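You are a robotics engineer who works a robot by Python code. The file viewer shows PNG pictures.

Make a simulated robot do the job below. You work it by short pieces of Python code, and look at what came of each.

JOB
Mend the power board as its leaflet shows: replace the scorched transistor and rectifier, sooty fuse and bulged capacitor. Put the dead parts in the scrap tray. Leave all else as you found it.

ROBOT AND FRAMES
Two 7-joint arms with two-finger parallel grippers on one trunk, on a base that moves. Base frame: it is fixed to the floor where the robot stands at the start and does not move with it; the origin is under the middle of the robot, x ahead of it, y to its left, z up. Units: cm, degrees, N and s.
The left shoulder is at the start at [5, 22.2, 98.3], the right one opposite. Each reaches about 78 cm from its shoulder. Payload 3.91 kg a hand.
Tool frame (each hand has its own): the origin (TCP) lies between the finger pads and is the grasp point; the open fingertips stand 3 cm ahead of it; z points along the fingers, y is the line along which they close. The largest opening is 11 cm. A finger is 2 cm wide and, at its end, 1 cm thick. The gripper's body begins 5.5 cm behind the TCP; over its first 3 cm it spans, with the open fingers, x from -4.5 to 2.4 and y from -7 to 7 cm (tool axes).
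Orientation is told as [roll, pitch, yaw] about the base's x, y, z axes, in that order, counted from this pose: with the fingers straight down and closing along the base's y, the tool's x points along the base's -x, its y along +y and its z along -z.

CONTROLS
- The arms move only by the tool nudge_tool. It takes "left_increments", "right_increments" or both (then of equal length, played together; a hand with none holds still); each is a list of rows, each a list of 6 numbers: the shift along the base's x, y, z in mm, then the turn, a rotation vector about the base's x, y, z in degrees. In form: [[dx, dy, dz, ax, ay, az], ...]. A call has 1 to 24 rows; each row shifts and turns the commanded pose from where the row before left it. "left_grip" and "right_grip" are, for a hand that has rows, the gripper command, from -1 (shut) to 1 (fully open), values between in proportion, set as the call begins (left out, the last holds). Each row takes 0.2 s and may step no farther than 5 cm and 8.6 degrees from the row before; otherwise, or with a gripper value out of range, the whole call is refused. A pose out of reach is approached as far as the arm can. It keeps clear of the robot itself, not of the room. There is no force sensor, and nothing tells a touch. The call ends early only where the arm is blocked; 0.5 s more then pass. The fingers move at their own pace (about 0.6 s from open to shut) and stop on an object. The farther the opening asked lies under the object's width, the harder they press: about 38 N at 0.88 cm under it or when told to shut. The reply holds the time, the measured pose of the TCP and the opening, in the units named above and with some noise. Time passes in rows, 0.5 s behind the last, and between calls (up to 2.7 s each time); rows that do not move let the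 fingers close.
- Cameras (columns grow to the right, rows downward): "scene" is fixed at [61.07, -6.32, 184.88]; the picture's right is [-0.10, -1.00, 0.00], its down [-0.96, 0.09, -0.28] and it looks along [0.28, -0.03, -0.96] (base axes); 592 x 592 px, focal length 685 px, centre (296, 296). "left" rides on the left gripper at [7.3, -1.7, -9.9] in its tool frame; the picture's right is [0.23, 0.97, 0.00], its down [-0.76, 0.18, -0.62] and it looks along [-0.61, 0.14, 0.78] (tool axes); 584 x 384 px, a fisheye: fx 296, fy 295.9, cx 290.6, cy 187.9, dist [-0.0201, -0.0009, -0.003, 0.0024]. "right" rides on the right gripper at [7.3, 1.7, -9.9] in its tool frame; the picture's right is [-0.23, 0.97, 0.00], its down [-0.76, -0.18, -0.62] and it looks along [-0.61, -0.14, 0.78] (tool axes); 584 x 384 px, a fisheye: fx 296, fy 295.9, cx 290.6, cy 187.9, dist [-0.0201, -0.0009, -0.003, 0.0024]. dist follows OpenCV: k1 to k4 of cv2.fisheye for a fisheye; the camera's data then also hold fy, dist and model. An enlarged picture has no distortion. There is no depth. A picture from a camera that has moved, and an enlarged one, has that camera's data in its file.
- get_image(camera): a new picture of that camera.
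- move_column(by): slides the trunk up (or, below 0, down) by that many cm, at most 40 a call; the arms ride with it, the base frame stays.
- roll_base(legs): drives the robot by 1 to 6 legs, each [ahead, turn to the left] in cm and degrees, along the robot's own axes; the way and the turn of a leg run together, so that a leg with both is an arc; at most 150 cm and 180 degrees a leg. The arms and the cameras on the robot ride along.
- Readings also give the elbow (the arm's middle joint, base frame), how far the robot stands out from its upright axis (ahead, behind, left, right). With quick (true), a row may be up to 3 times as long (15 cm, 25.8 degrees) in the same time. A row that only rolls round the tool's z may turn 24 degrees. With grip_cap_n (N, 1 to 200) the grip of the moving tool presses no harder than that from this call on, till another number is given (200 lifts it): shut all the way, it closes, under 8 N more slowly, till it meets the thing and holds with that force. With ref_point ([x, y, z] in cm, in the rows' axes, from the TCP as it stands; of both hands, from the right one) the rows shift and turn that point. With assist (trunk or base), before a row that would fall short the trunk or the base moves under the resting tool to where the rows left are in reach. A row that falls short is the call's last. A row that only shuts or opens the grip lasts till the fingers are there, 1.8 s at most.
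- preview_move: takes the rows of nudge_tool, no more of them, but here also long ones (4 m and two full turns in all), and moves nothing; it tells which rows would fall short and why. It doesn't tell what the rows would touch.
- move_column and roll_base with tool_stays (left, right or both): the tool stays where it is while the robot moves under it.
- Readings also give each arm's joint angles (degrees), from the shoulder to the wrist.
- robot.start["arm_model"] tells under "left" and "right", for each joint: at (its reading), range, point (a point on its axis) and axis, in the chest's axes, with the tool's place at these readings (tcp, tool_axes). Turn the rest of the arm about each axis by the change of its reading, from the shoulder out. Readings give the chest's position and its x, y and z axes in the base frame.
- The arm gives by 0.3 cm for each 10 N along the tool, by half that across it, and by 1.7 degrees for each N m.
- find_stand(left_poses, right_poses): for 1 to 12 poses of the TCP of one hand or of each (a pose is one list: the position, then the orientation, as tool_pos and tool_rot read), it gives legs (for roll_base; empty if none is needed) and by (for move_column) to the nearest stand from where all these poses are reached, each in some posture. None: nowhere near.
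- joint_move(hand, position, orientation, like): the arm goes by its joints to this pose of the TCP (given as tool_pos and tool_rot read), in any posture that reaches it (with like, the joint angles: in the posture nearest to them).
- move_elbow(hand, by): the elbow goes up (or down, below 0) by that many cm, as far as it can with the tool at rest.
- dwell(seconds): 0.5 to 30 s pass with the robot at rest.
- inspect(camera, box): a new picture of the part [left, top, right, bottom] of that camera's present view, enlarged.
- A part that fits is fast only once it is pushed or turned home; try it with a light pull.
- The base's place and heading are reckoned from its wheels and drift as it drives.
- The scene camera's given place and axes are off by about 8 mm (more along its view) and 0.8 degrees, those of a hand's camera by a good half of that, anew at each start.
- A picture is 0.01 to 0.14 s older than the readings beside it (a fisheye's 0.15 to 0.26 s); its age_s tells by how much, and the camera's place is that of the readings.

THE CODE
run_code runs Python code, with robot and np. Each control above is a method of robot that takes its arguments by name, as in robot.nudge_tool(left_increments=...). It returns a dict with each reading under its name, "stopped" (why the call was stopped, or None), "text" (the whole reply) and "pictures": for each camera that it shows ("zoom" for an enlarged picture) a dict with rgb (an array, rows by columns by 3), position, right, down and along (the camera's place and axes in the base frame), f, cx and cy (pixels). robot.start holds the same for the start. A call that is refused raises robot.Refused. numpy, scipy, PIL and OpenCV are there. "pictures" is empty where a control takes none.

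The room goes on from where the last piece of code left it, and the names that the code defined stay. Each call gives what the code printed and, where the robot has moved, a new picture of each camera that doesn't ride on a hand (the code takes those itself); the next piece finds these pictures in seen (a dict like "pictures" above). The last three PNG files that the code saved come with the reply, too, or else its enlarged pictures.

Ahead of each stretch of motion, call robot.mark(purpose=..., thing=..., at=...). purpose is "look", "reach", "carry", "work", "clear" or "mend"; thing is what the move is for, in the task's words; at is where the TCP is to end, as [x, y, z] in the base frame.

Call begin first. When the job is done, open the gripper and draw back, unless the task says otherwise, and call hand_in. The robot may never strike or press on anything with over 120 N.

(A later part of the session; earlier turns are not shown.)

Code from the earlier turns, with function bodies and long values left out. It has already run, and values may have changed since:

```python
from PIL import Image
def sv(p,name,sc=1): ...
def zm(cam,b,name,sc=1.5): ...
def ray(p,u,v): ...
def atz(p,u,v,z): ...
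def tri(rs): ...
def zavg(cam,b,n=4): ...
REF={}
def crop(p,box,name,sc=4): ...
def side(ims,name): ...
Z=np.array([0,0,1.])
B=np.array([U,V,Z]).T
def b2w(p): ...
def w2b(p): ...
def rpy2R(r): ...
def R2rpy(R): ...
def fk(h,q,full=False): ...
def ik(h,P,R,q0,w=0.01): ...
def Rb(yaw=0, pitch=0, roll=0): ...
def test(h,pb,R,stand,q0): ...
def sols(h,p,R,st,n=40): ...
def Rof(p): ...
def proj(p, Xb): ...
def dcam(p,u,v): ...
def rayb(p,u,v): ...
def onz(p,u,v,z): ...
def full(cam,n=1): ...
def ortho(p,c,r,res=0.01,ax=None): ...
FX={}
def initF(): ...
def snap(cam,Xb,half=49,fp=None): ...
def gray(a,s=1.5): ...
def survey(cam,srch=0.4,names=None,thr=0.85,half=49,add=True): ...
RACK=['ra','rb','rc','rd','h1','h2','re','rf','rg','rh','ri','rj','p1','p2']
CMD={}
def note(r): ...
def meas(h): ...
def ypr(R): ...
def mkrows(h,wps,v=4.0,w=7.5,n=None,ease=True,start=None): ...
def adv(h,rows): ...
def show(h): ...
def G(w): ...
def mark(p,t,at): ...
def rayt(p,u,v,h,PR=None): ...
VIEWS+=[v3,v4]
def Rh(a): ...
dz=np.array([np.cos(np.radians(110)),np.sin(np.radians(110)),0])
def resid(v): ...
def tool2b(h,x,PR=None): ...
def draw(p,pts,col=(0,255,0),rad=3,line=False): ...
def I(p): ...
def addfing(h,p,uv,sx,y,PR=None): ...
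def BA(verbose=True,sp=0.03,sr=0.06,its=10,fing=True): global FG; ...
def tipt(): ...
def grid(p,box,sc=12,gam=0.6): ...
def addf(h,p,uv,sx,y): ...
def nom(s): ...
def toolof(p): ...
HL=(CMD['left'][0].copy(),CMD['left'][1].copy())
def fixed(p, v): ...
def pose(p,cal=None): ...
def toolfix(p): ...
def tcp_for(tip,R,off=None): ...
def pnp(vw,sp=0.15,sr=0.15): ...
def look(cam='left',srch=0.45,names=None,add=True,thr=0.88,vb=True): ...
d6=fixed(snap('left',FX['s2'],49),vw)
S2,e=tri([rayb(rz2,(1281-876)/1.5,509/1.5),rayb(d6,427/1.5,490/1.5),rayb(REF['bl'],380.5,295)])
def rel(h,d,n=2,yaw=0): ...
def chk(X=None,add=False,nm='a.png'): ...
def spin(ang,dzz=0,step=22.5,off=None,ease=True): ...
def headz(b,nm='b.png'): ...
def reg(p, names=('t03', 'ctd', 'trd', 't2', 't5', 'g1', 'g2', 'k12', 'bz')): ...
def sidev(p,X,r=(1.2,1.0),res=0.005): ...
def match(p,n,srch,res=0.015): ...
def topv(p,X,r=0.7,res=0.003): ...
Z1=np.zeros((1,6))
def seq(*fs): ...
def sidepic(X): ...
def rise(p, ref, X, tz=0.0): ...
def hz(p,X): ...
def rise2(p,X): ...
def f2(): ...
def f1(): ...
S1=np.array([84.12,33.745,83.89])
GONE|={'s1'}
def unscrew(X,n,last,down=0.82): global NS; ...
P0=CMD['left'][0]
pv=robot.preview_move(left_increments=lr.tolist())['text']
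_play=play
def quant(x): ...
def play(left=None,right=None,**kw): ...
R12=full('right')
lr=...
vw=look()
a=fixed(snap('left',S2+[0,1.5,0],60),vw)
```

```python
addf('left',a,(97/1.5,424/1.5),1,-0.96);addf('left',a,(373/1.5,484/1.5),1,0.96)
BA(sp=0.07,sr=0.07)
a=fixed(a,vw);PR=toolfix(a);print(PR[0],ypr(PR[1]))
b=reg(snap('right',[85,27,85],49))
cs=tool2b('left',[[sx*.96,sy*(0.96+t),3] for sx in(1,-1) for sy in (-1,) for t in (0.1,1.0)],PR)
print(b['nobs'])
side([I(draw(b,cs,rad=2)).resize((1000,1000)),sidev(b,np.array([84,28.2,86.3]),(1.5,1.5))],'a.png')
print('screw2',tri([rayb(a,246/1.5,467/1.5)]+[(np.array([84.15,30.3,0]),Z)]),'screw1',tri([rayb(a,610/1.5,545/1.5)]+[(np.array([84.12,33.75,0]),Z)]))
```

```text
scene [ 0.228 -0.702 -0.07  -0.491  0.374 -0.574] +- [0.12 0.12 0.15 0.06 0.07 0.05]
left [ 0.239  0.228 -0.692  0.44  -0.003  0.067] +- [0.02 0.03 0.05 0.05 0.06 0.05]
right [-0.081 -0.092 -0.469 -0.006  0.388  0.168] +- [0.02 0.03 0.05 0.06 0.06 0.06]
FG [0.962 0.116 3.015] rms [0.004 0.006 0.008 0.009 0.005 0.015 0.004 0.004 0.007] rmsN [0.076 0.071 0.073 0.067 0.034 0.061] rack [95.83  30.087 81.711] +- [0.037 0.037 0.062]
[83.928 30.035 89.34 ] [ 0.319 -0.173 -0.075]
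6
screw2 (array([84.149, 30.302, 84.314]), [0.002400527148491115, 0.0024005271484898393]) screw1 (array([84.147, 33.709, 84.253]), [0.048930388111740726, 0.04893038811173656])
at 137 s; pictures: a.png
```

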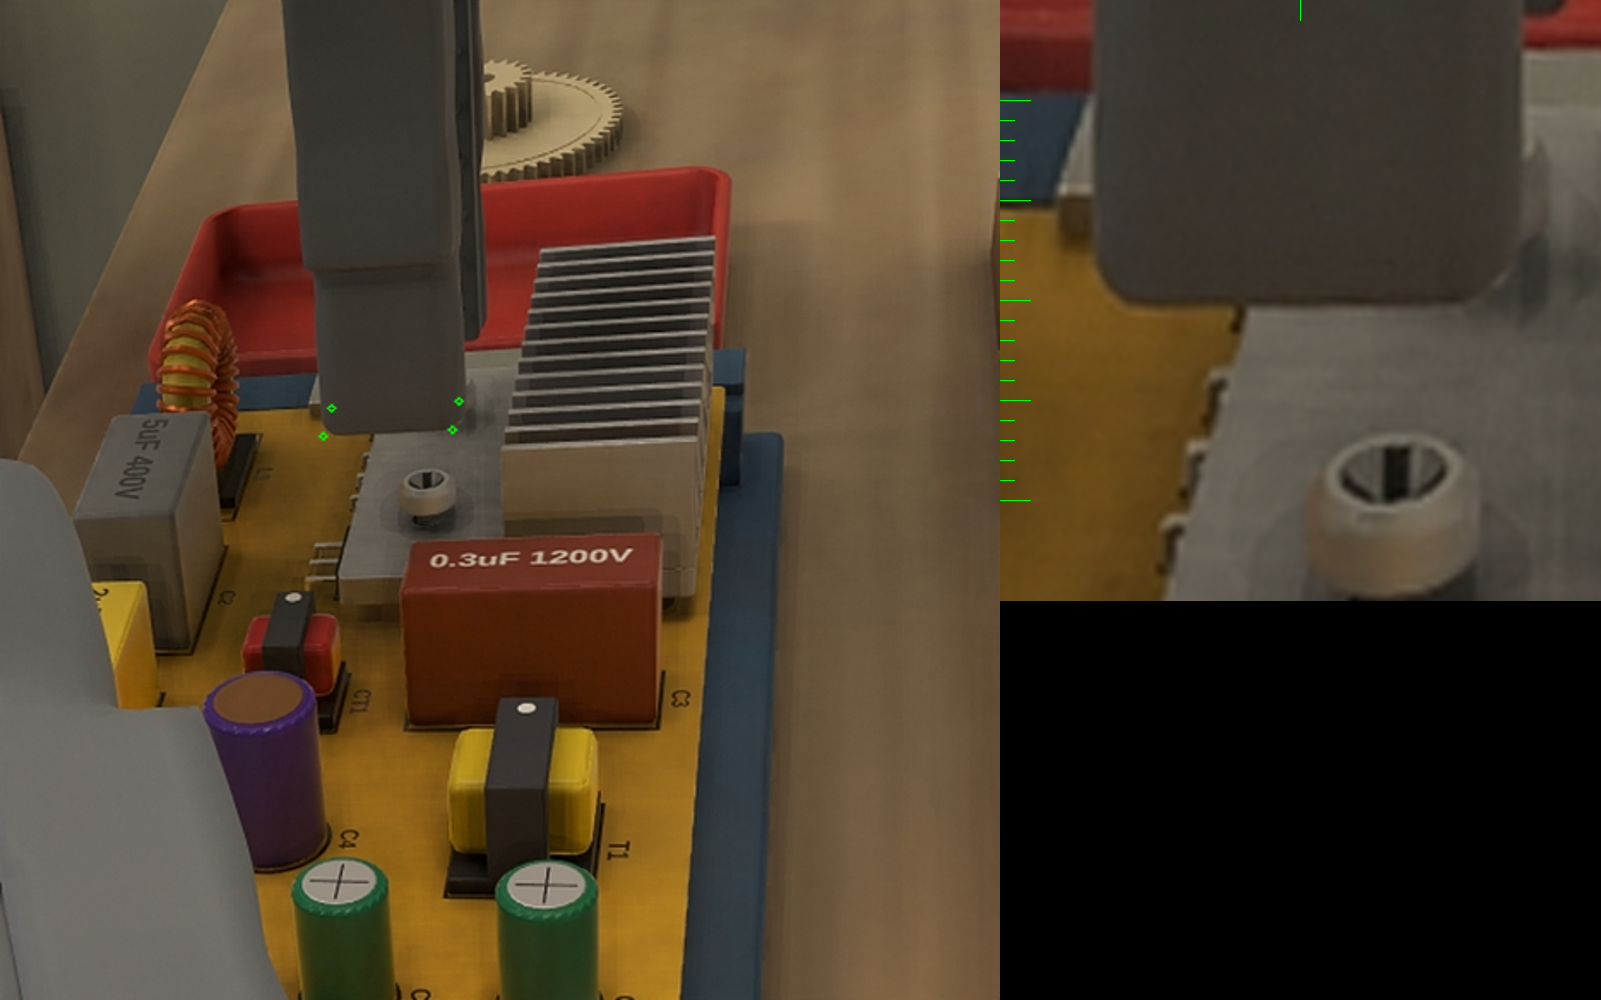

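```python
def goto_rel(d,v=1.5,R=None,z=1,**kw):
    rows=mkrows('left',[(CMD['left'][0]+np.array(d,float),R)],v=v)
    return play(left=np.r_[rows,np.zeros((z,6))],**kw)
r=goto_rel([0.12,0.22,-2.62])
def lk(X,half=49,add=False,**kw):
    vw=look(add=add,**kw);a=fixed(snap('left',X,half),vw);return vw,a,toolfix(a)
vw,a,PR=lk(S2)
side([I(a),I(reg(snap('right',[85,27,85],49)))],'a.png')
```

```text
left t 138.1 pos [84.16 30.23 86.77] err [-0.21 -0.3   0.09] ypr [ 0.3 -0.2  0. ] rerr [ 0.  -0.2  0. ] w 1.92 q [ 96.  64. -99. 121.  90. -86.  56.] el [ 67.  53. 108.]
left n 8 maxres ('t03', 0.005) N [ 0.03 -0.01 -0.   -0.06  0.16  0.01] tool [84.11  30.352 86.765] [ 0.27 -0.21  0.08] vs cmd [-0.257 -0.172  0.085]
at 138 s; pictures: scene, a.png
```

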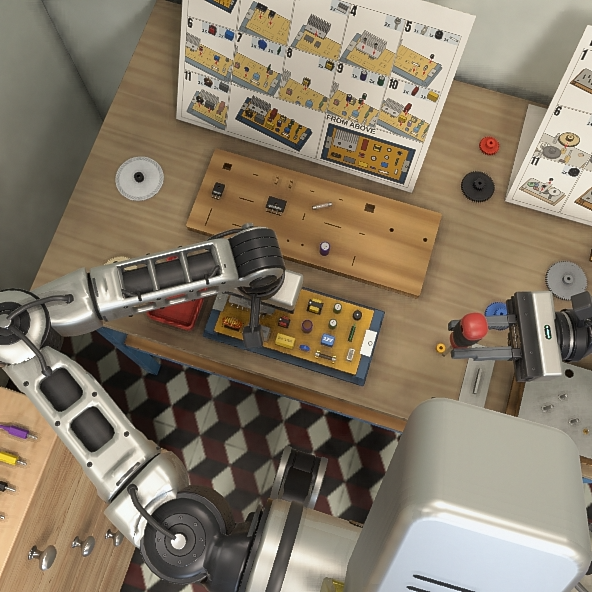

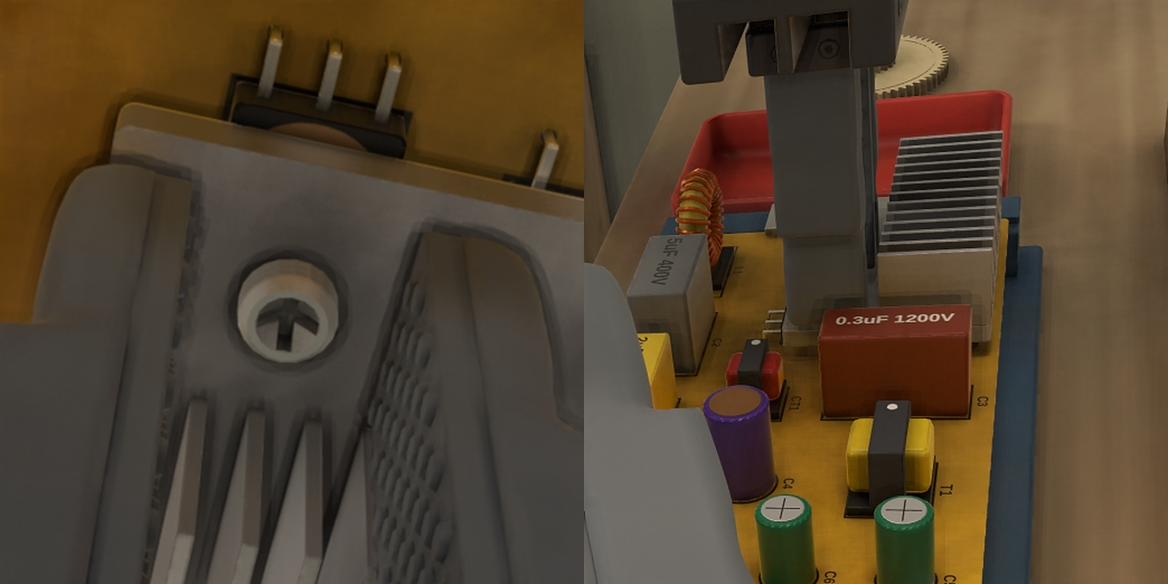

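```python
r=play(left=Z1,lg=-1,grip_cap_n=15)
vw,a0,PR0=lk(S2)
mark('carry','heat sink screw',FX['h2']+[0,0,3.3])
r=goto_rel([0,0,2.2],v=0.8)
vw,a,PR=lk(S2+[0,0,2])
b=reg(snap('right',[85,27,85],49))
side([I(a0),I(a),I(b)],'a.png')
```

```text
left t 139.1 pos [84.18 30.23 86.76] err [-0.19 -0.29  0.08] ypr [ 0.3 -0.2  0. ] rerr [ 0.  -0.2  0. ] w 0.8 q [ 96.  64. -99. 121.  90. -86.  56.] el [ 67.  53. 108.]
left n 8 maxres ('t03', 0.005) N [ 0.03 -0.01  0.   -0.05  0.15  0.01] tool [84.129 30.354 86.753] [ 0.28 -0.21  0.07] vs cmd [-0.237 -0.17   0.073]
left t 140.2 pos [84.25 30.42 88.95] err [-0.11 -0.11  0.07] ypr [ 0.3 -0.2  0. ] rerr [ 0.  -0.2  0. ] w 0.8 q [ 98.  64. -97. 120.  93. -88.  56.] el [ 66.  53. 109.]
left n 8 maxres ('k12', 0.003) N [-0.09 -0.21  0.11 -0.02  0.06  0.09] tool [84.173 30.386 88.697] [ 0.28 -0.2   0.04] vs cmd [-0.193 -0.139 -0.183]
at 140 s; pictures: scene, a.png
```

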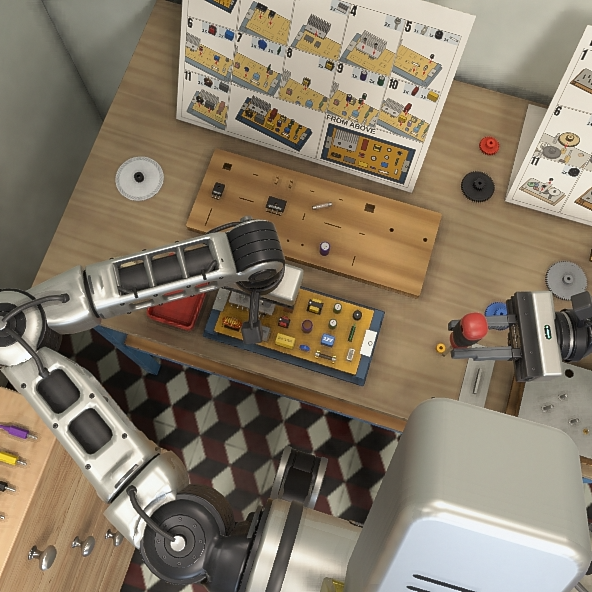

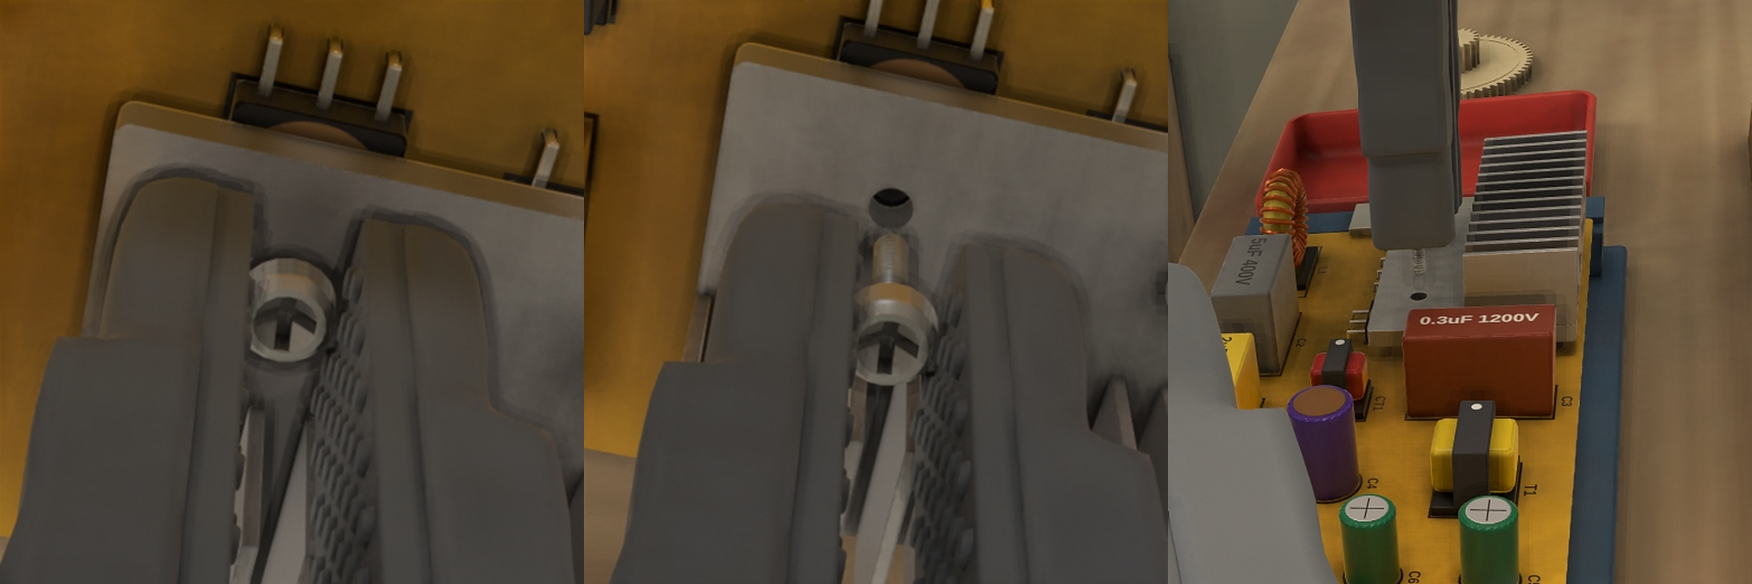

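```python
def big(p,X,w=70,sc=6,gam=0.75,ret=False):
    u,v=proj(p,X)[0];l,t=int(u-w),int(v-w)
    a=(255*(p['rgb']/255.)**gam).astype(np.uint8)
    im=Image.fromarray(a).crop((l,t,l+2*w,t+2*w)).resize((2*w*sc,2*w*sc),Image.BICUBIC)
    q=dict(p);q['rgb']=np.array(im);q['f']=p['f']*sc;q['cx']=(p['cx']-l)*sc;q['cy']=(p['cy']-t)*sc
    return q
X=tool2b('left',[0,0,3.6],PR)
A1=big(a,X,100,4);B1=big(b,X,50,8)
side([I(A1),I(B1)],'a.png')
```

```text
at 140 s; pictures: a.png
```

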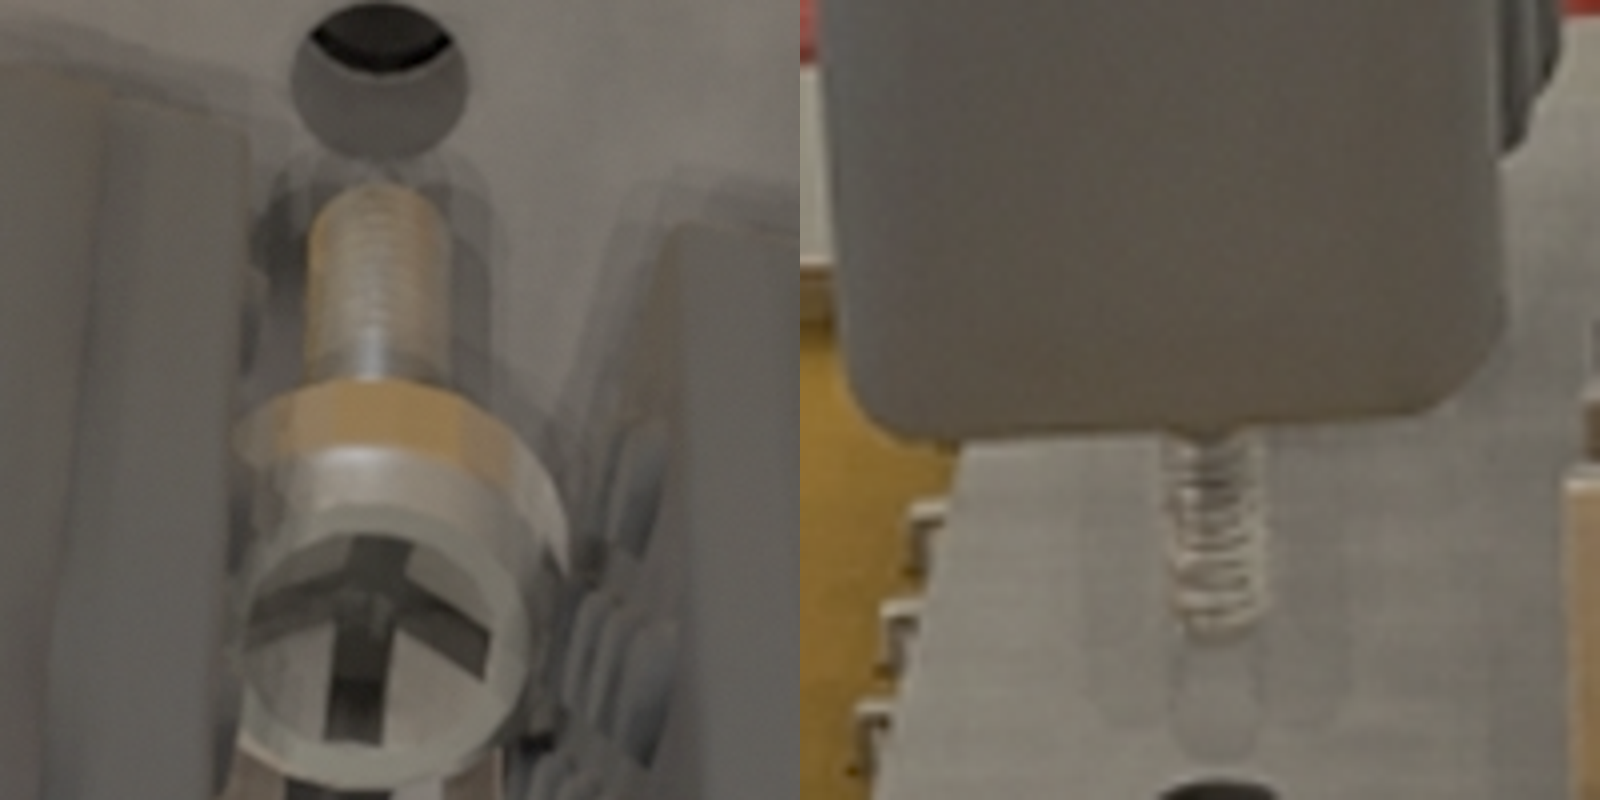

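```python
def intool(X,PR): return PR[1].T@B@(np.array(X)-PR[0])
X,e=tri([rayb(A1,381,245),rayb(B1,422,618)]);ST=intool(X,PR);print(X,e,ST)
o,d=rayt(A1,385,645,'left',PR);print('head',o+d*(2.5-o[2])/d[2])
Hh,e=tri([rayb(A1,380,81),rayb(B1,421,815)]);print('hole',Hh,e, np.linalg.norm(onz(A1,292,83,Hh[2])-onz(A1,468,85,Hh[2])))
print('shank',np.linalg.norm(onz(A1,311,250,X[2])-onz(A1,450,250,X[2])))
Image.fromarray(ortho(REF['rm'],(FX['h1']+FX['h2'])/2,(0.6,1.8),0.003)).save('a.png')
print(FX['h1'],FX['h2'])
```

```text
[84.213 30.335 84.284] [0.002267548458274835, 0.002267548458277005] [-0.025 -0.054  4.414]
head [-0.022 -0.018  2.5  ]
hole [84.168 30.313 83.51 ] [0.008210136081232049, 0.008210136081240793] 0.4500081402980749
shank 0.34368454105522744
[95.83  30.087 81.711] [95.854 27.681 81.712]
at 140 s; pictures: a.png
```

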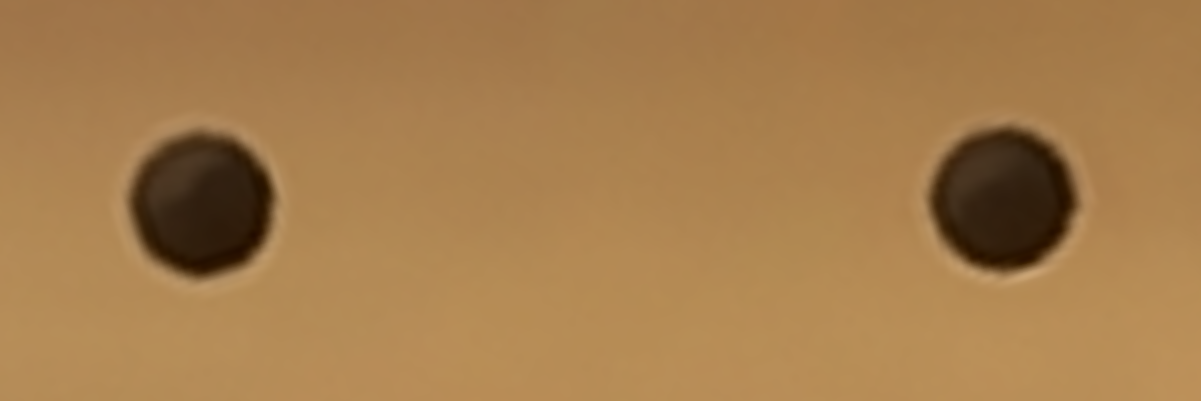

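```python
R=Rb(0.3);OFF=np.array([-0.18,-0.13,0.0])   # usual miss of the hand against my tally
def aim(X,off,R): return np.array(X,float)-B.T@R@off-OFF
T=aim(FX['h2']+[0,0,0.4],ST,R);P0=CMD['left'][0]
mark('carry','heat sink screw',T)
lr=mkrows('left',[(P0+[0.3,0,2.6],None),((90,29.3,92),None),(T+[-0.3,0.1,2],None),(T,R)],v=2.6)
r=play(left=np.r_[lr,Z1])
vw,a,PR=lk(FX['h2'],add=True)
tp=tool2b('left',ST,PR);print(tp-FX['h2'])
b=reg(snap('right',FX['h2'],49),RACK)
side([I(big(draw(a,[tp,FX['h2']],rad=2),FX['h2'],150,2)),I(big(draw(b,[tp,FX['h2']],rad=1),FX['h2'],75,4))],'a.png')
```

```text
left t 142.2 pos [96.03 27.72 86.64] err [ 0.02 -0.15  0.11] ypr [ 0.3 -0.1  0. ] rerr [ 0.  -0.1  0. ] w 0.8 q [ 94.  44. -98.  90.  93. -85.  46.] el [ 74.  47. 108.]
left n 13 maxres ('rh', 0.061) N [ 0.14  0.03 -0.19  0.08 -0.04  0.07] tool [95.961 27.702 86.729] [ 0.23 -0.02 -0.02] vs cmd [-0.051 -0.161  0.199]
[ 0.134 -0.034  0.603]
at 142 s; pictures: scene, a.png
```

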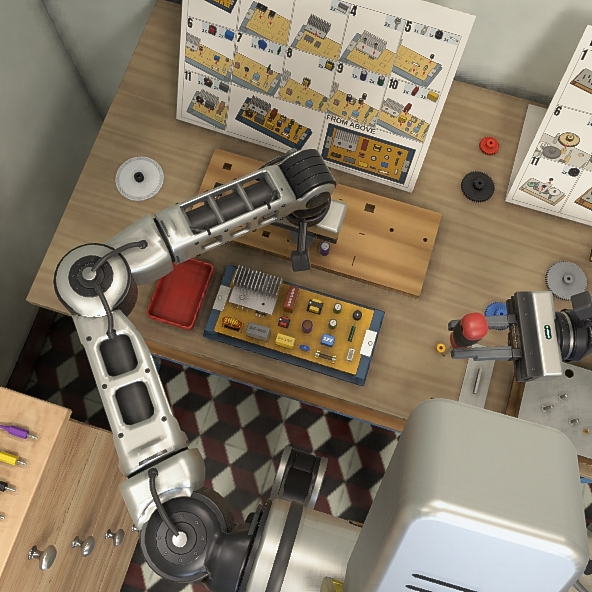

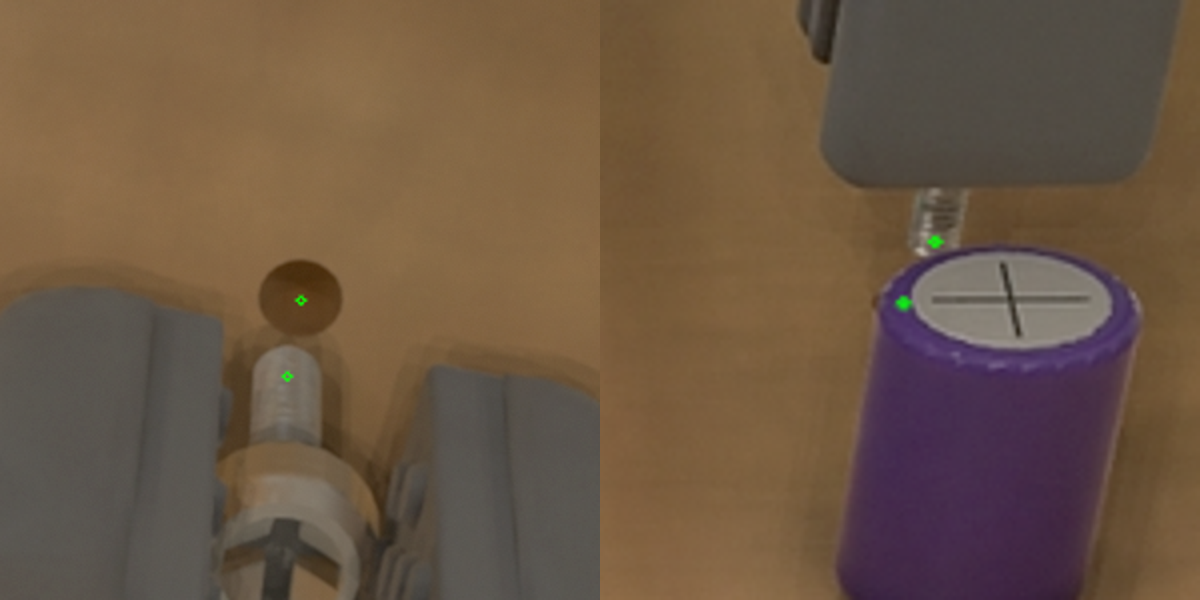

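```python
VIEWS[-1]['obs'].pop('rh',None)
r=goto_rel([-0.13,0.03,-0.48])
vw,a,PR=lk(FX['h2'])
tp=tool2b('left',ST,PR);print(tp-FX['h2'])
side([I(big(draw(a,[tp,FX['h2']],rad=2),FX['h2'],100,3))],'a.png')
```

```text
left t 142.8 pos [95.93 27.73 86.15] err [ 0.05 -0.17  0.1 ] ypr [ 0.3 -0.2  0. ] rerr [ 0.  -0.2  0. ] w 0.8 q [ 94.  44. -98.  91.  93. -85.  46.] el [ 74.  47. 108.]
left n 12 maxres ('rh', 0.064) N [ 0.05  0.11 -0.04 -0.03 -0.03  0.04] tool [95.854 27.787 86.244] [ 0.25 -0.17 -0.01] vs cmd [-0.025 -0.107  0.194]
[0.039 0.051 0.118]
at 143 s; pictures: scene, a.png
```

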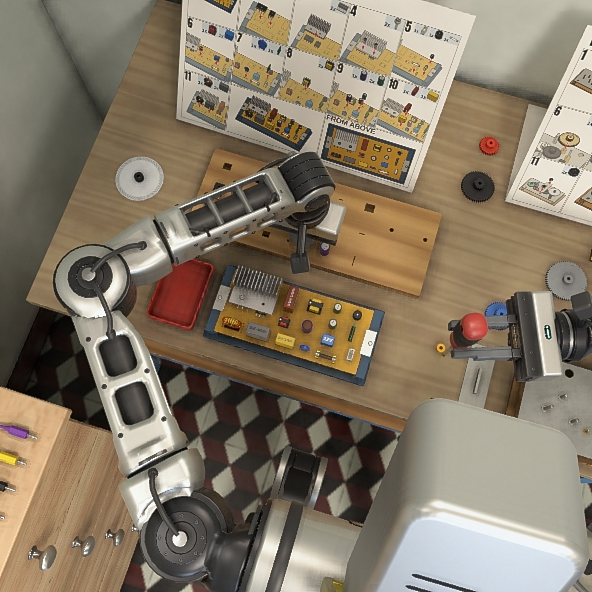

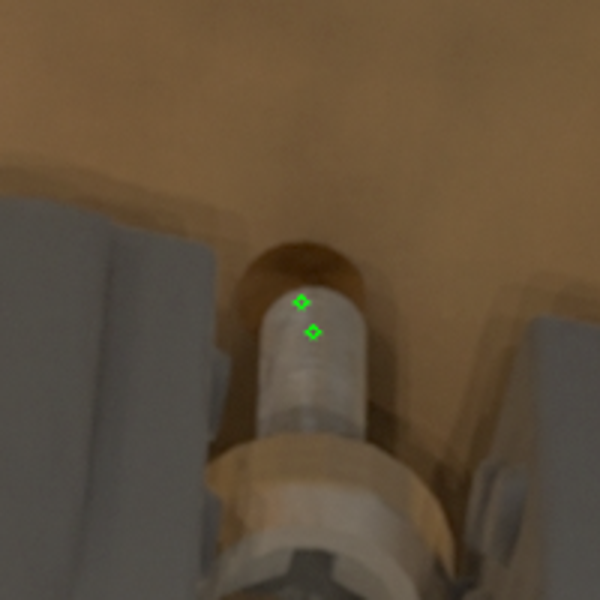

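```python
r=play(left=np.r_[rel('left',[-0.04,-0.05,0],1),rel('left',[0,0,-0.75],3),Z1])
vw,a,PR=lk(FX['h2'])
tp=tool2b('left',ST,PR);print(tp-FX['h2'])
hd=tool2b('left',[-.022,-.018,2.5],PR)
side([I(big(draw(a,[tp,FX['h2'],hd],rad=2),FX['h2'],150,2))],'a.png')
```

```text
left t 143.9 pos [95.77 27.68 85.36] err [-0.07 -0.16  0.06] ypr [ 0.3 -0.3  0. ] rerr [ 0.  -0.3  0. ] w 0.8 q [ 93.  44. -98.  91.  92. -84.  46.] el [ 74.  47. 107.]
left n 11 maxres ('h1', 0.006) N [ 0.08  0.16 -0.16  0.1   0.09  0.09] tool [95.762 27.729 85.598] [ 0.24 -0.25  0.01] vs cmd [-0.074 -0.114  0.298]
[-0.048 -0.005 -0.528]
at 144 s; pictures: scene, a.png
```

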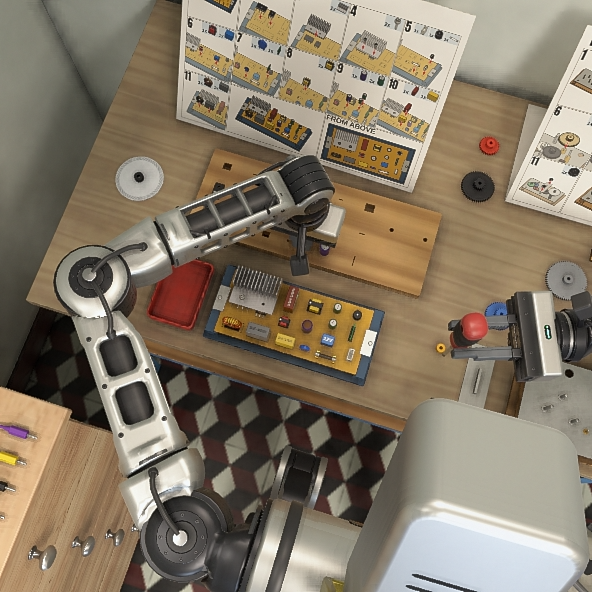

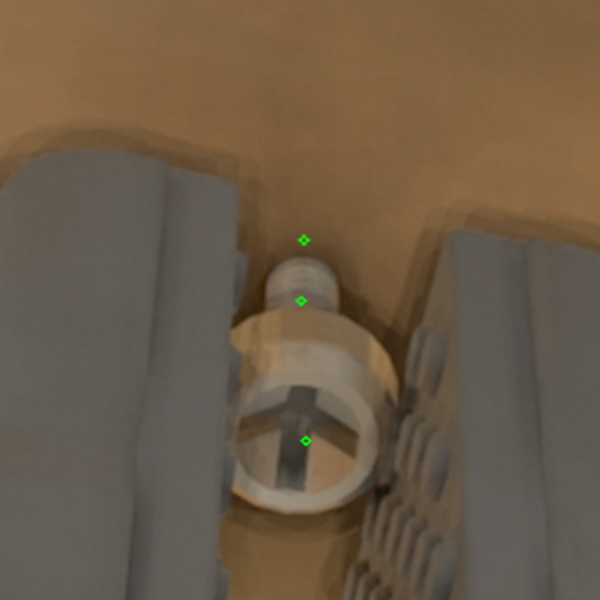

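```python
r=play(left=np.r_[rel('left',[0.03,0,-0.25],1),Z1])
vw,a,PR=lk(FX['h2'])
tp=tool2b('left',ST,PR);print(tp-FX['h2'])
hd=tool2b('left',[-.022,-.018,2.5],PR)
side([I(big(draw(a,[tp,FX['h2'],hd],rad=2),FX['h2'],150,2))],'a.png')
```

```text
left t 144.5 pos [95.73 27.71 85.2 ] err [-0.13 -0.14  0.15] ypr [ 0.3 -0.2  0. ] rerr [ 0.  -0.2  0. ] w 0.8 q [ 93.  44. -98.  91.  92. -84.  46.] el [ 74.  47. 107.]
left n 11 maxres ('h1', 0.008) N [ 0.06  0.04 -0.05  0.01  0.02  0.06] tool [95.762 27.724 85.192] [ 0.27 -0.25 -0.  ] vs cmd [-0.106 -0.121  0.142]
[-0.048 -0.011 -0.934]
at 145 s; pictures: scene, a.png
```

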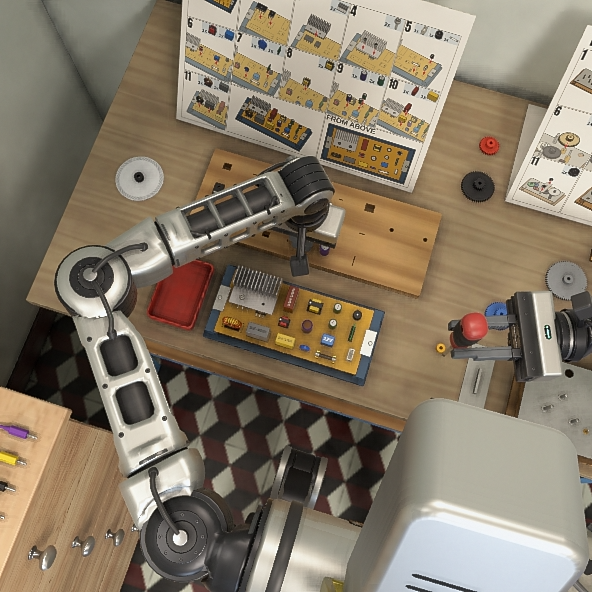

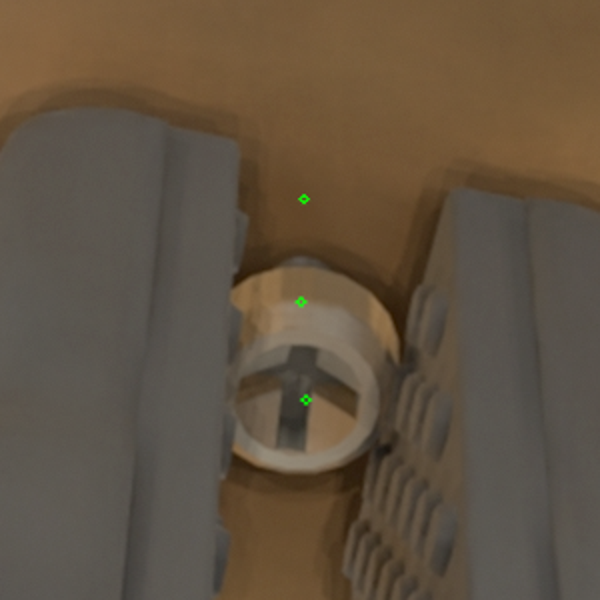

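```python
mark('clear','heat sink screw',CMD['left'][0]+[0,0,3])
r=play(left=Z1,lg=G(1.8),quiet=True)
vw,a0,PR=lk(FX['h2'],vb=False);GONE|={'h2'}
OFF=np.array([-0.22,-0.15,0.07])
T=np.array([84.12,33.72,86.75])-OFF;P0=CMD['left'][0]
mark('reach','heat sink screw',T)
lr=mkrows('left',[(P0+[0,0,2.2],None),((90,31,90.3),None),(T+[0.1,-0.1,3.0],None),(T+[0,0,1.2],None)],v=2.8)
r=play(left=np.r_[lr,Z1,Z1])
vw,a,PR=lk(S1,add=True)
b=reg(snap('right',[85,27,85],49))
side([I(a0),I(a),I(b)],'a.png')
```

```text
left t 147.2 pos [84.1  33.8  88.14] err [-0.24 -0.07  0.26] ypr [ 0.3 -0.2  0. ] rerr [ 0.  -0.2  0. ] w 1.8 q [ 98.  69. -98. 120.  92. -88.  50.] el [ 64.  55. 108.]
left n 9 maxres ('g1', 0.005) N [ 0.05  0.03  0.1  -0.02 -0.04  0.05] tool [84.054 33.911 88.048] [ 0.22 -0.25  0.1 ] vs cmd [-0.284  0.042  0.168]
at 147 s; pictures: scene, a.png
```

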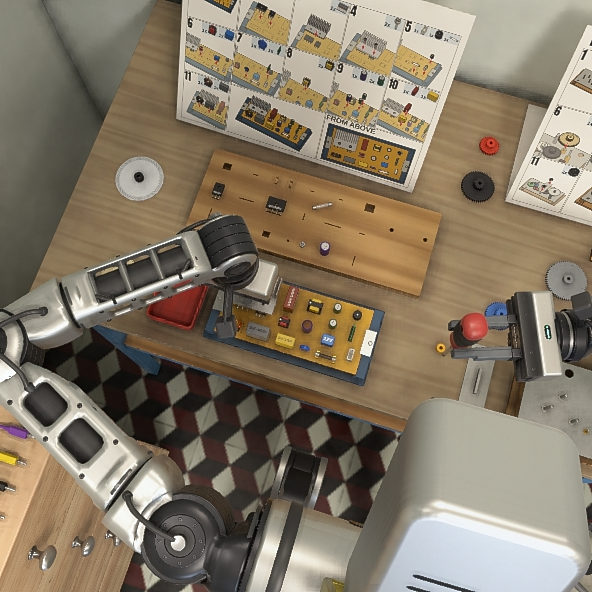

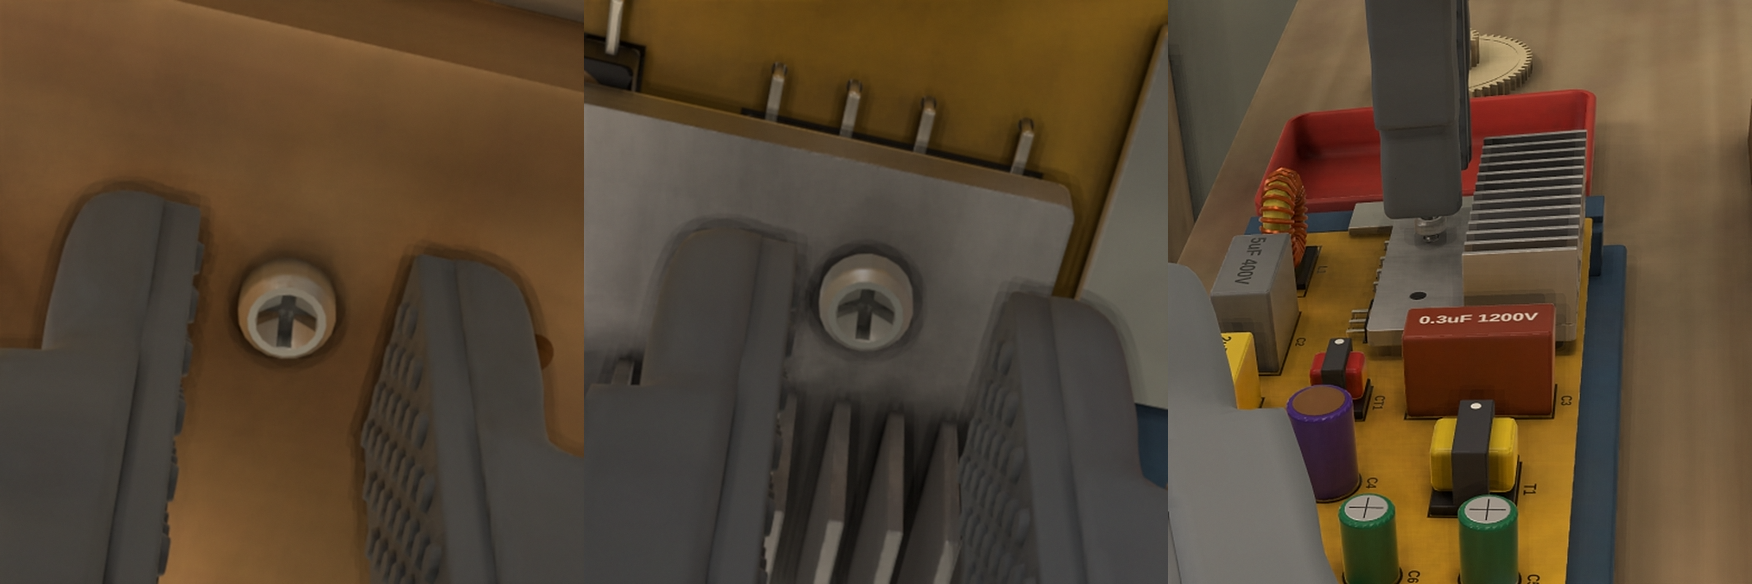

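```python
Hd=onz(a,867-584,313,84.24);print(Hd)
mark('reach','heat sink screw',[Hd[0],Hd[1],86.75])
r=goto_rel([Hd[0]-PR[0][0]-0.03,Hd[1]-PR[0][1]-0.0,86.75-PR[0][2]],v=1.0,z=1)
vw,a0,PR0=lk(S1)
if abs(PR0[0][1]-Hd[1])<0.12:
    r=play(left=Z1,lg=-1)
    mark('carry','heat sink screw',FX['h1']+[0,0,3.5])
    r=goto_rel([0,0,2.2],v=0.8,z=2)
vw,a,PR=lk(S1+[0,0,2])
b=reg(snap('right',[85,27,85],49))
X=tool2b('left',[0,0,3.6],PR)
A1=big(a,X,100,4);B1=big(b,X,50,8)
side([I(A1),I(B1)],'a.png')
```

```text
[84.111 33.694 84.24 ]
left t 148.0 pos [84.12 33.55 86.81] err [-0.25 -0.1   0.23] ypr [ 0.3 -0.2  0. ] rerr [ 0.  -0.2  0. ] w 1.8 q [ 96.  69. -98. 120.  90. -86.  50.] el [ 64.  54. 107.]
left n 9 maxres ('k12', 0.006) N [ 0.14 -0.05 -0.08 -0.04  0.1   0.04] tool [84.138 33.678 86.825] [ 0.28 -0.17  0.08] vs cmd [-0.226  0.026  0.245]
left t 149.0 pos [84.35 33.67 86.87] err [-0.02  0.02  0.29] ypr [ 0.4 -0.2  0.3] rerr [ 0.3 -0.2  0.1] w 0.82 q [ 96.  69. -99. 120.  90. -86.  50.] el [ 64.  54. 107.]
left t 150.3 pos [84.26 33.52 89.01] err [-0.1  -0.13  0.23] ypr [ 0.3 -0.2  0.2] rerr [ 0.2 -0.2  0. ] w 0.82 q [ 98.  69. -96. 119.  93. -90.  50.] el [ 64.  54. 108.]
left n 9 maxres ('g1', 0.003) N [ 0.03 -0.12 -0.04 -0.04  0.1   0.01] tool [84.217 33.724 88.932] [ 0.32 -0.2   0.14] vs cmd [-0.147  0.072  0.152]
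at 150 s; pictures: scene, a.png
```

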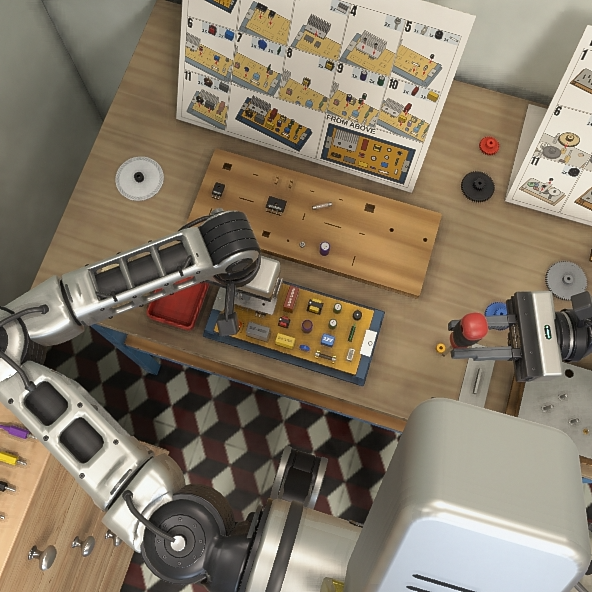

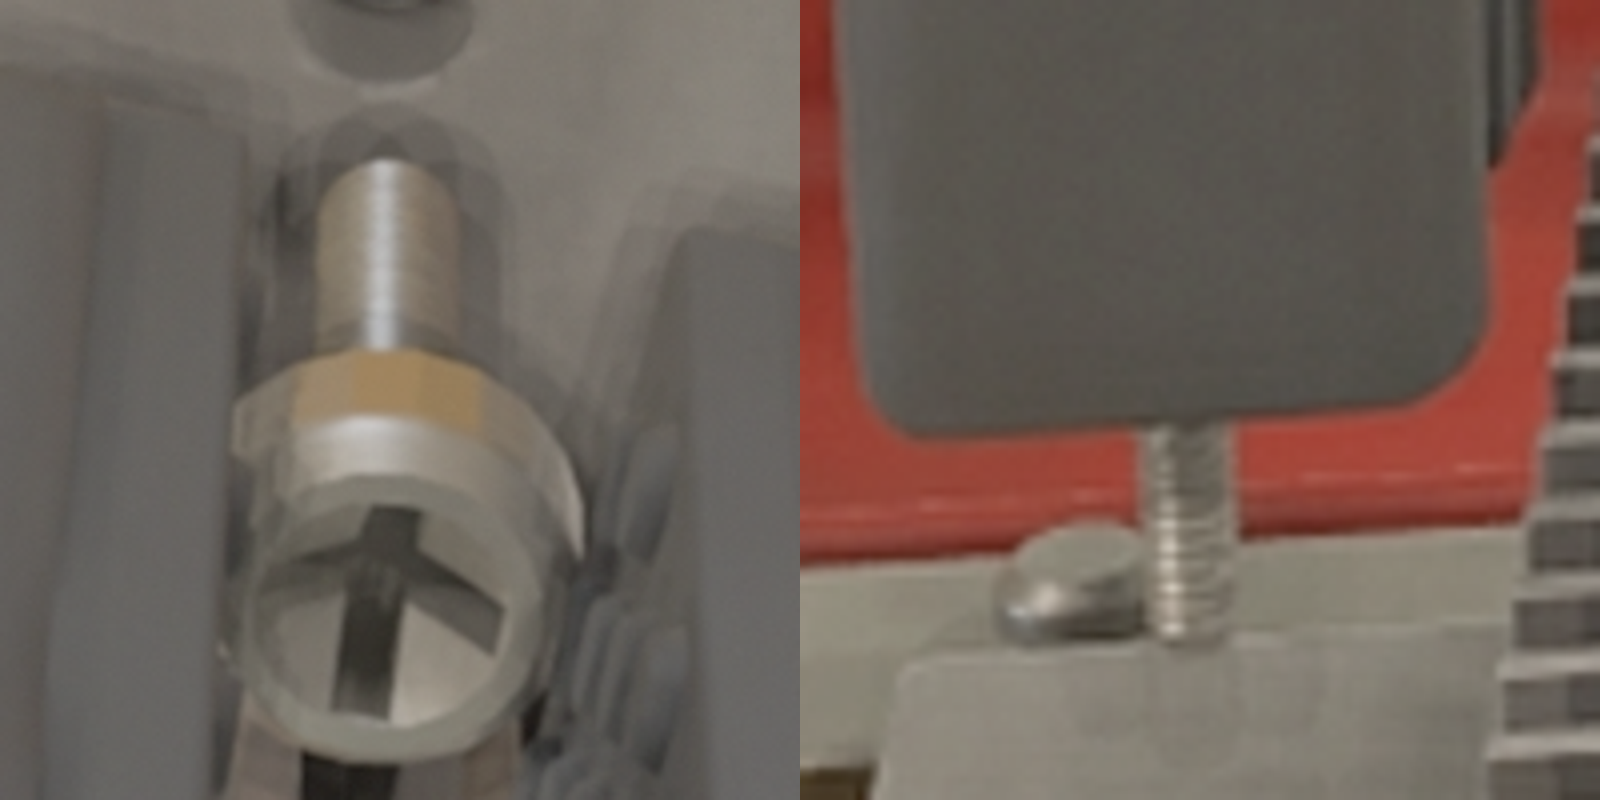

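```python
X,e=tri([rayb(A1,388,220),rayb(B1,391,622)]);ST=intool(X,PR);print(X,e,ST)
R=Rb(0.3);OFF=np.array([-0.05,-0.12,0.15])
T=aim(FX['h1']+[0,0,0.25],ST,R);P0=CMD['left'][0]
lr=mkrows('left',[(P0+[0.3,0,2.5],None),((90,32,92),None),(T+[-0.3,0.1,2],None),(T,R)],v=2.6)
r=play(left=np.r_[lr,Z1,Z1])
vw,a,PR=lk(FX['h1'],add=True)
tp=tool2b('left',ST,PR);print(tp-FX['h1'])
b=reg(snap('right',FX['h1'],49),RACK)
side([I(big(draw(a,[tp,FX['h1']],rad=2),FX['h1'],150,2)),I(big(draw(b,[tp,FX['h1']],rad=1),FX['h1'],75,4))],'a.png')
```

```text
[84.165 33.667 84.509] [0.022086124621557963, 0.022086124621569832] [ 0.068 -0.067  4.422]
left t 152.4 pos [95.67 30.11 86.43] err [-0.27 -0.16  0.2 ] ypr [ 0.3 -0.1  0.2] rerr [ 0.2 -0.1  0. ] w 0.82 q [ 94.  48. -98.  91.  93. -86.  43.] el [ 73.  48. 108.]
left n 10 maxres ('rc', 0.006) N [ 0.1  -0.11  0.13  0.05  0.05 -0.06] tool [95.75  30.188 86.357] [ 0.3  -0.09  0.12] vs cmd [-0.197 -0.081  0.127]
[-0.141  0.043  0.223]
at 152 s; pictures: scene, a.png
```

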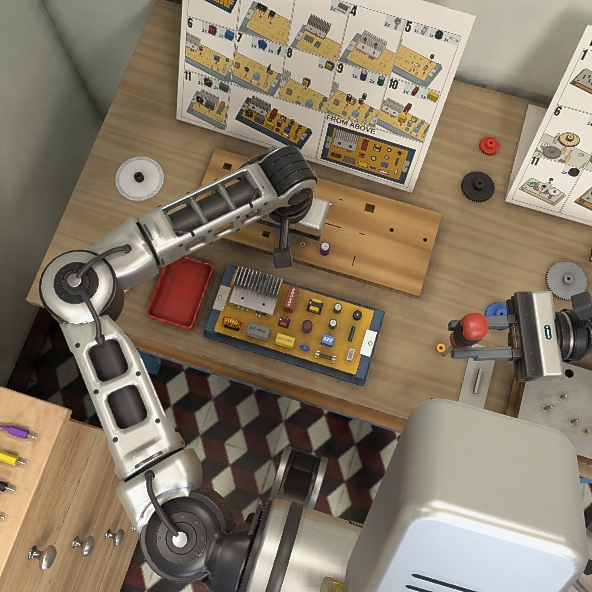

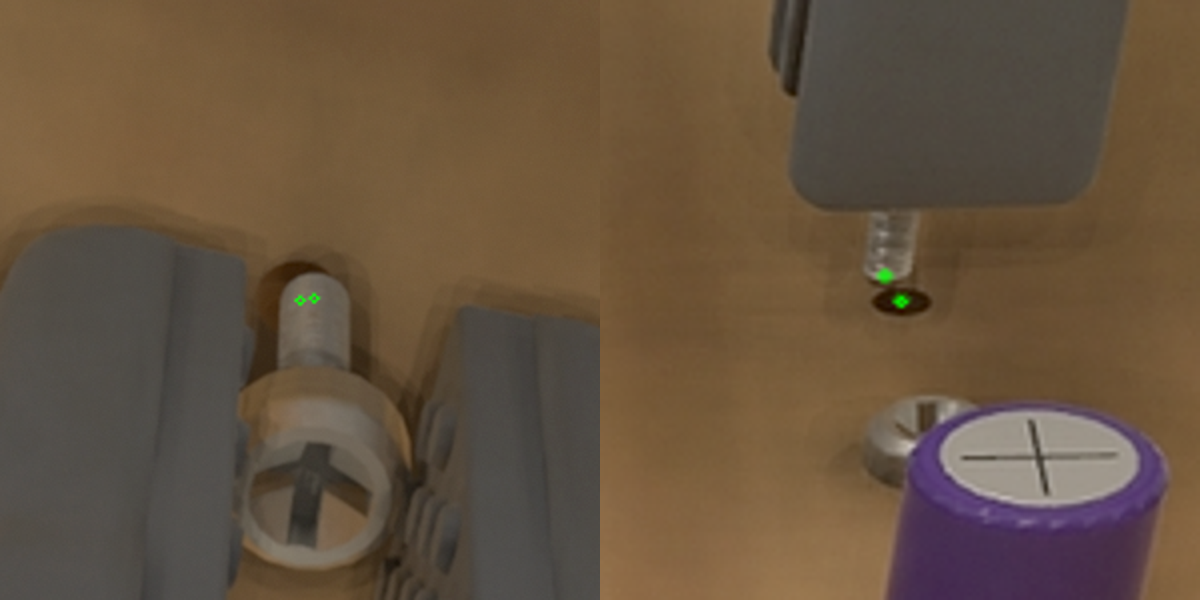

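```python
r=goto_rel([0.125,-0.04,-0.08],z=2)
vw,a,PR=lk(FX['h1']);e=tool2b('left',ST,PR)-FX['h1'];print(e)
if np.hypot(e[0],e[1])<0.08:
    r=play(left=np.r_[rel('left',[-e[0]*.8,-e[1]*.8,0],1),rel('left',[0,0,-0.9-e[2]],4),Z1])
    vw,a,PR=lk(FX['h1']);e=tool2b('left',ST,PR)-FX['h1'];print(e)
b=reg(snap('right',FX['h1'],49),RACK)
side([I(big(draw(a,[FX['h1']],rad=2),FX['h1'],150,2)),I(big(b,FX['h1'],75,4))],'a.png')
```

```text
left t 153.1 pos [95.97 30.17 86.35] err [-0.1  -0.06  0.2 ] ypr [ 0.4 -0.2  0.2] rerr [ 0.2 -0.2  0.1] w 0.82 q [ 94.  47. -98.  90.  93. -85.  42.] el [ 73.  48. 108.]
left n 10 maxres ('rh', 0.005) N [-0.04 -0.11  0.12  0.05  0.04  0.01] tool [95.916 30.17  86.284] [ 0.35 -0.22  0.13] vs cmd [-0.158 -0.056  0.134]
[0.035 0.025 0.15 ]
left t 154.5 pos [95.96 30.09 85.26] err [-0.09 -0.12  0.16] ypr [ 0.4 -0.2  0.2] rerr [ 0.2 -0.2  0.1] w 0.82 q [  96.   47. -101.   90.   94.  -83.   42.] el [ 73.  48. 108.]
left n 10 maxres ('rj', 0.005) N [ 0.01  0.07 -0.08  0.03  0.01  0.05] tool [95.876 30.063 85.238] [ 0.29 -0.2   0.13] vs cmd [-0.174 -0.141  0.138]
[-0.007 -0.081 -0.896]
at 155 s; pictures: scene, a.png
```

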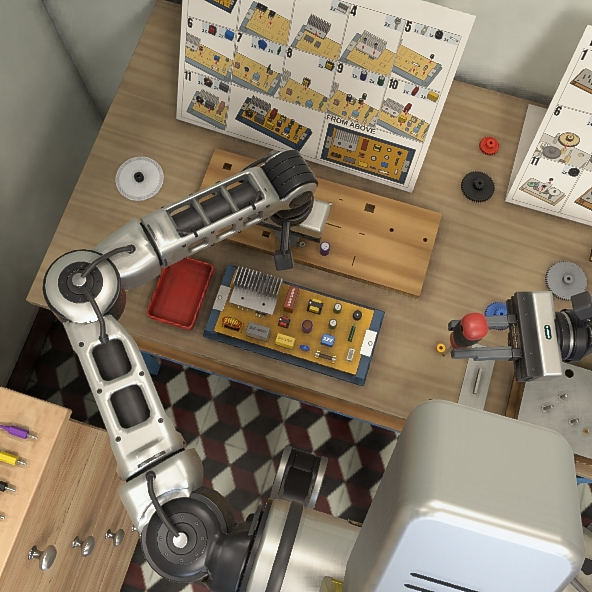

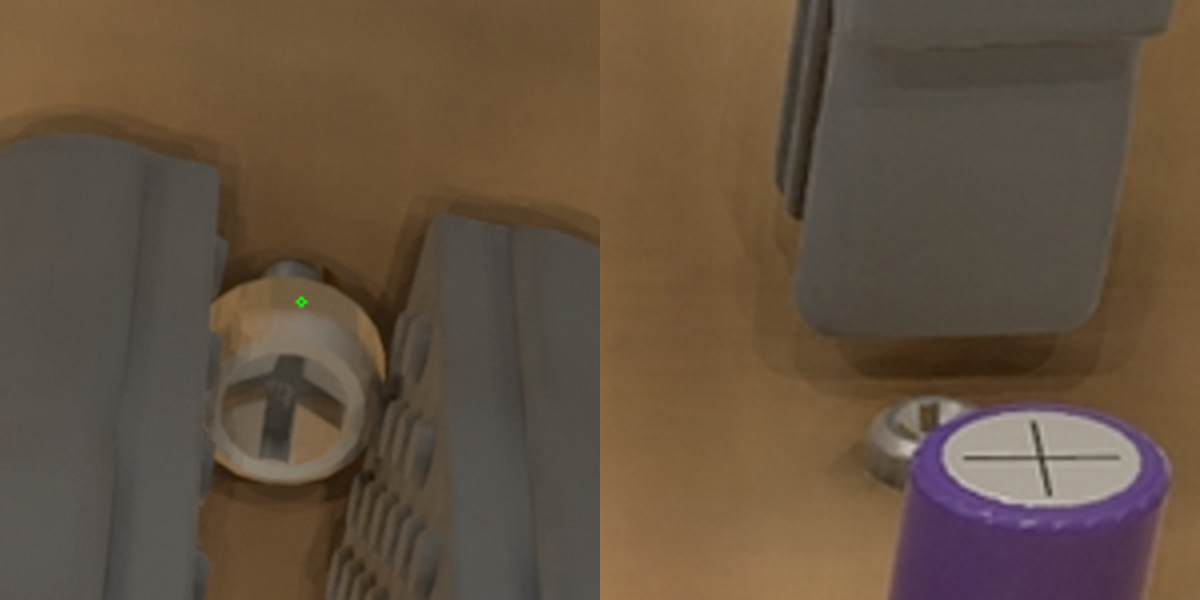

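```python
BA(sp=0.07,sr=0.07)
d6=reg(d6)
HS={}
for n,s,l in [('LR',(236,65),(56,40)),('LF',(202,165),(31,310)),('RR',(495,143),(652,198)),('RF',(461,245),(590,447))]:
    HS[n],e=tri([rayb(REF['bl'],*s),rayb(d6,l[0]/1.5,l[1]/1.5)]);print(n,HS[n],e)
o=Image.fromarray(ortho(REF['bl'],(85,32,83.51),(5,5),0.012));o2=Image.fromarray(ortho(d6,(85,32,83.51),(5,5),0.012));side([o,o2],'a.png')
```

```text
scene [ 0.21  -0.671 -0.019 -0.471  0.401 -0.566] +- [0.12 0.11 0.13 0.06 0.06 0.05]
left [ 0.245  0.229 -0.689  0.443 -0.019  0.079] +- [0.01 0.03 0.04 0.04 0.04 0.04]
right [-0.081 -0.092 -0.471 -0.008  0.386  0.176] +- [0.02 0.03 0.05 0.06 0.06 0.05]
FG [0.962 0.115 3.014] rms [0.004 0.006 0.009 0.009 0.005 0.015 0.004 0.004 0.007 0.004 0.003 0.003] rmsN [0.074 0.068 0.098 0.062 0.038 0.059] rack [95.837 30.052 81.727] +- [0.03  0.028 0.054]
LR [88.25  35.434 85.716] [0.004356232142737218, 0.004356232142739861]
LF [85.495 35.391 85.705] [0.01083461837381455, 0.010834618373826854]
RR [88.307 28.575 85.693] [0.008675355522100999, 0.008675355522104938]
RF [85.537 28.545 85.627] [0.010363408355574252, 0.010363408355577445]
at 155 s; pictures: a.png
```

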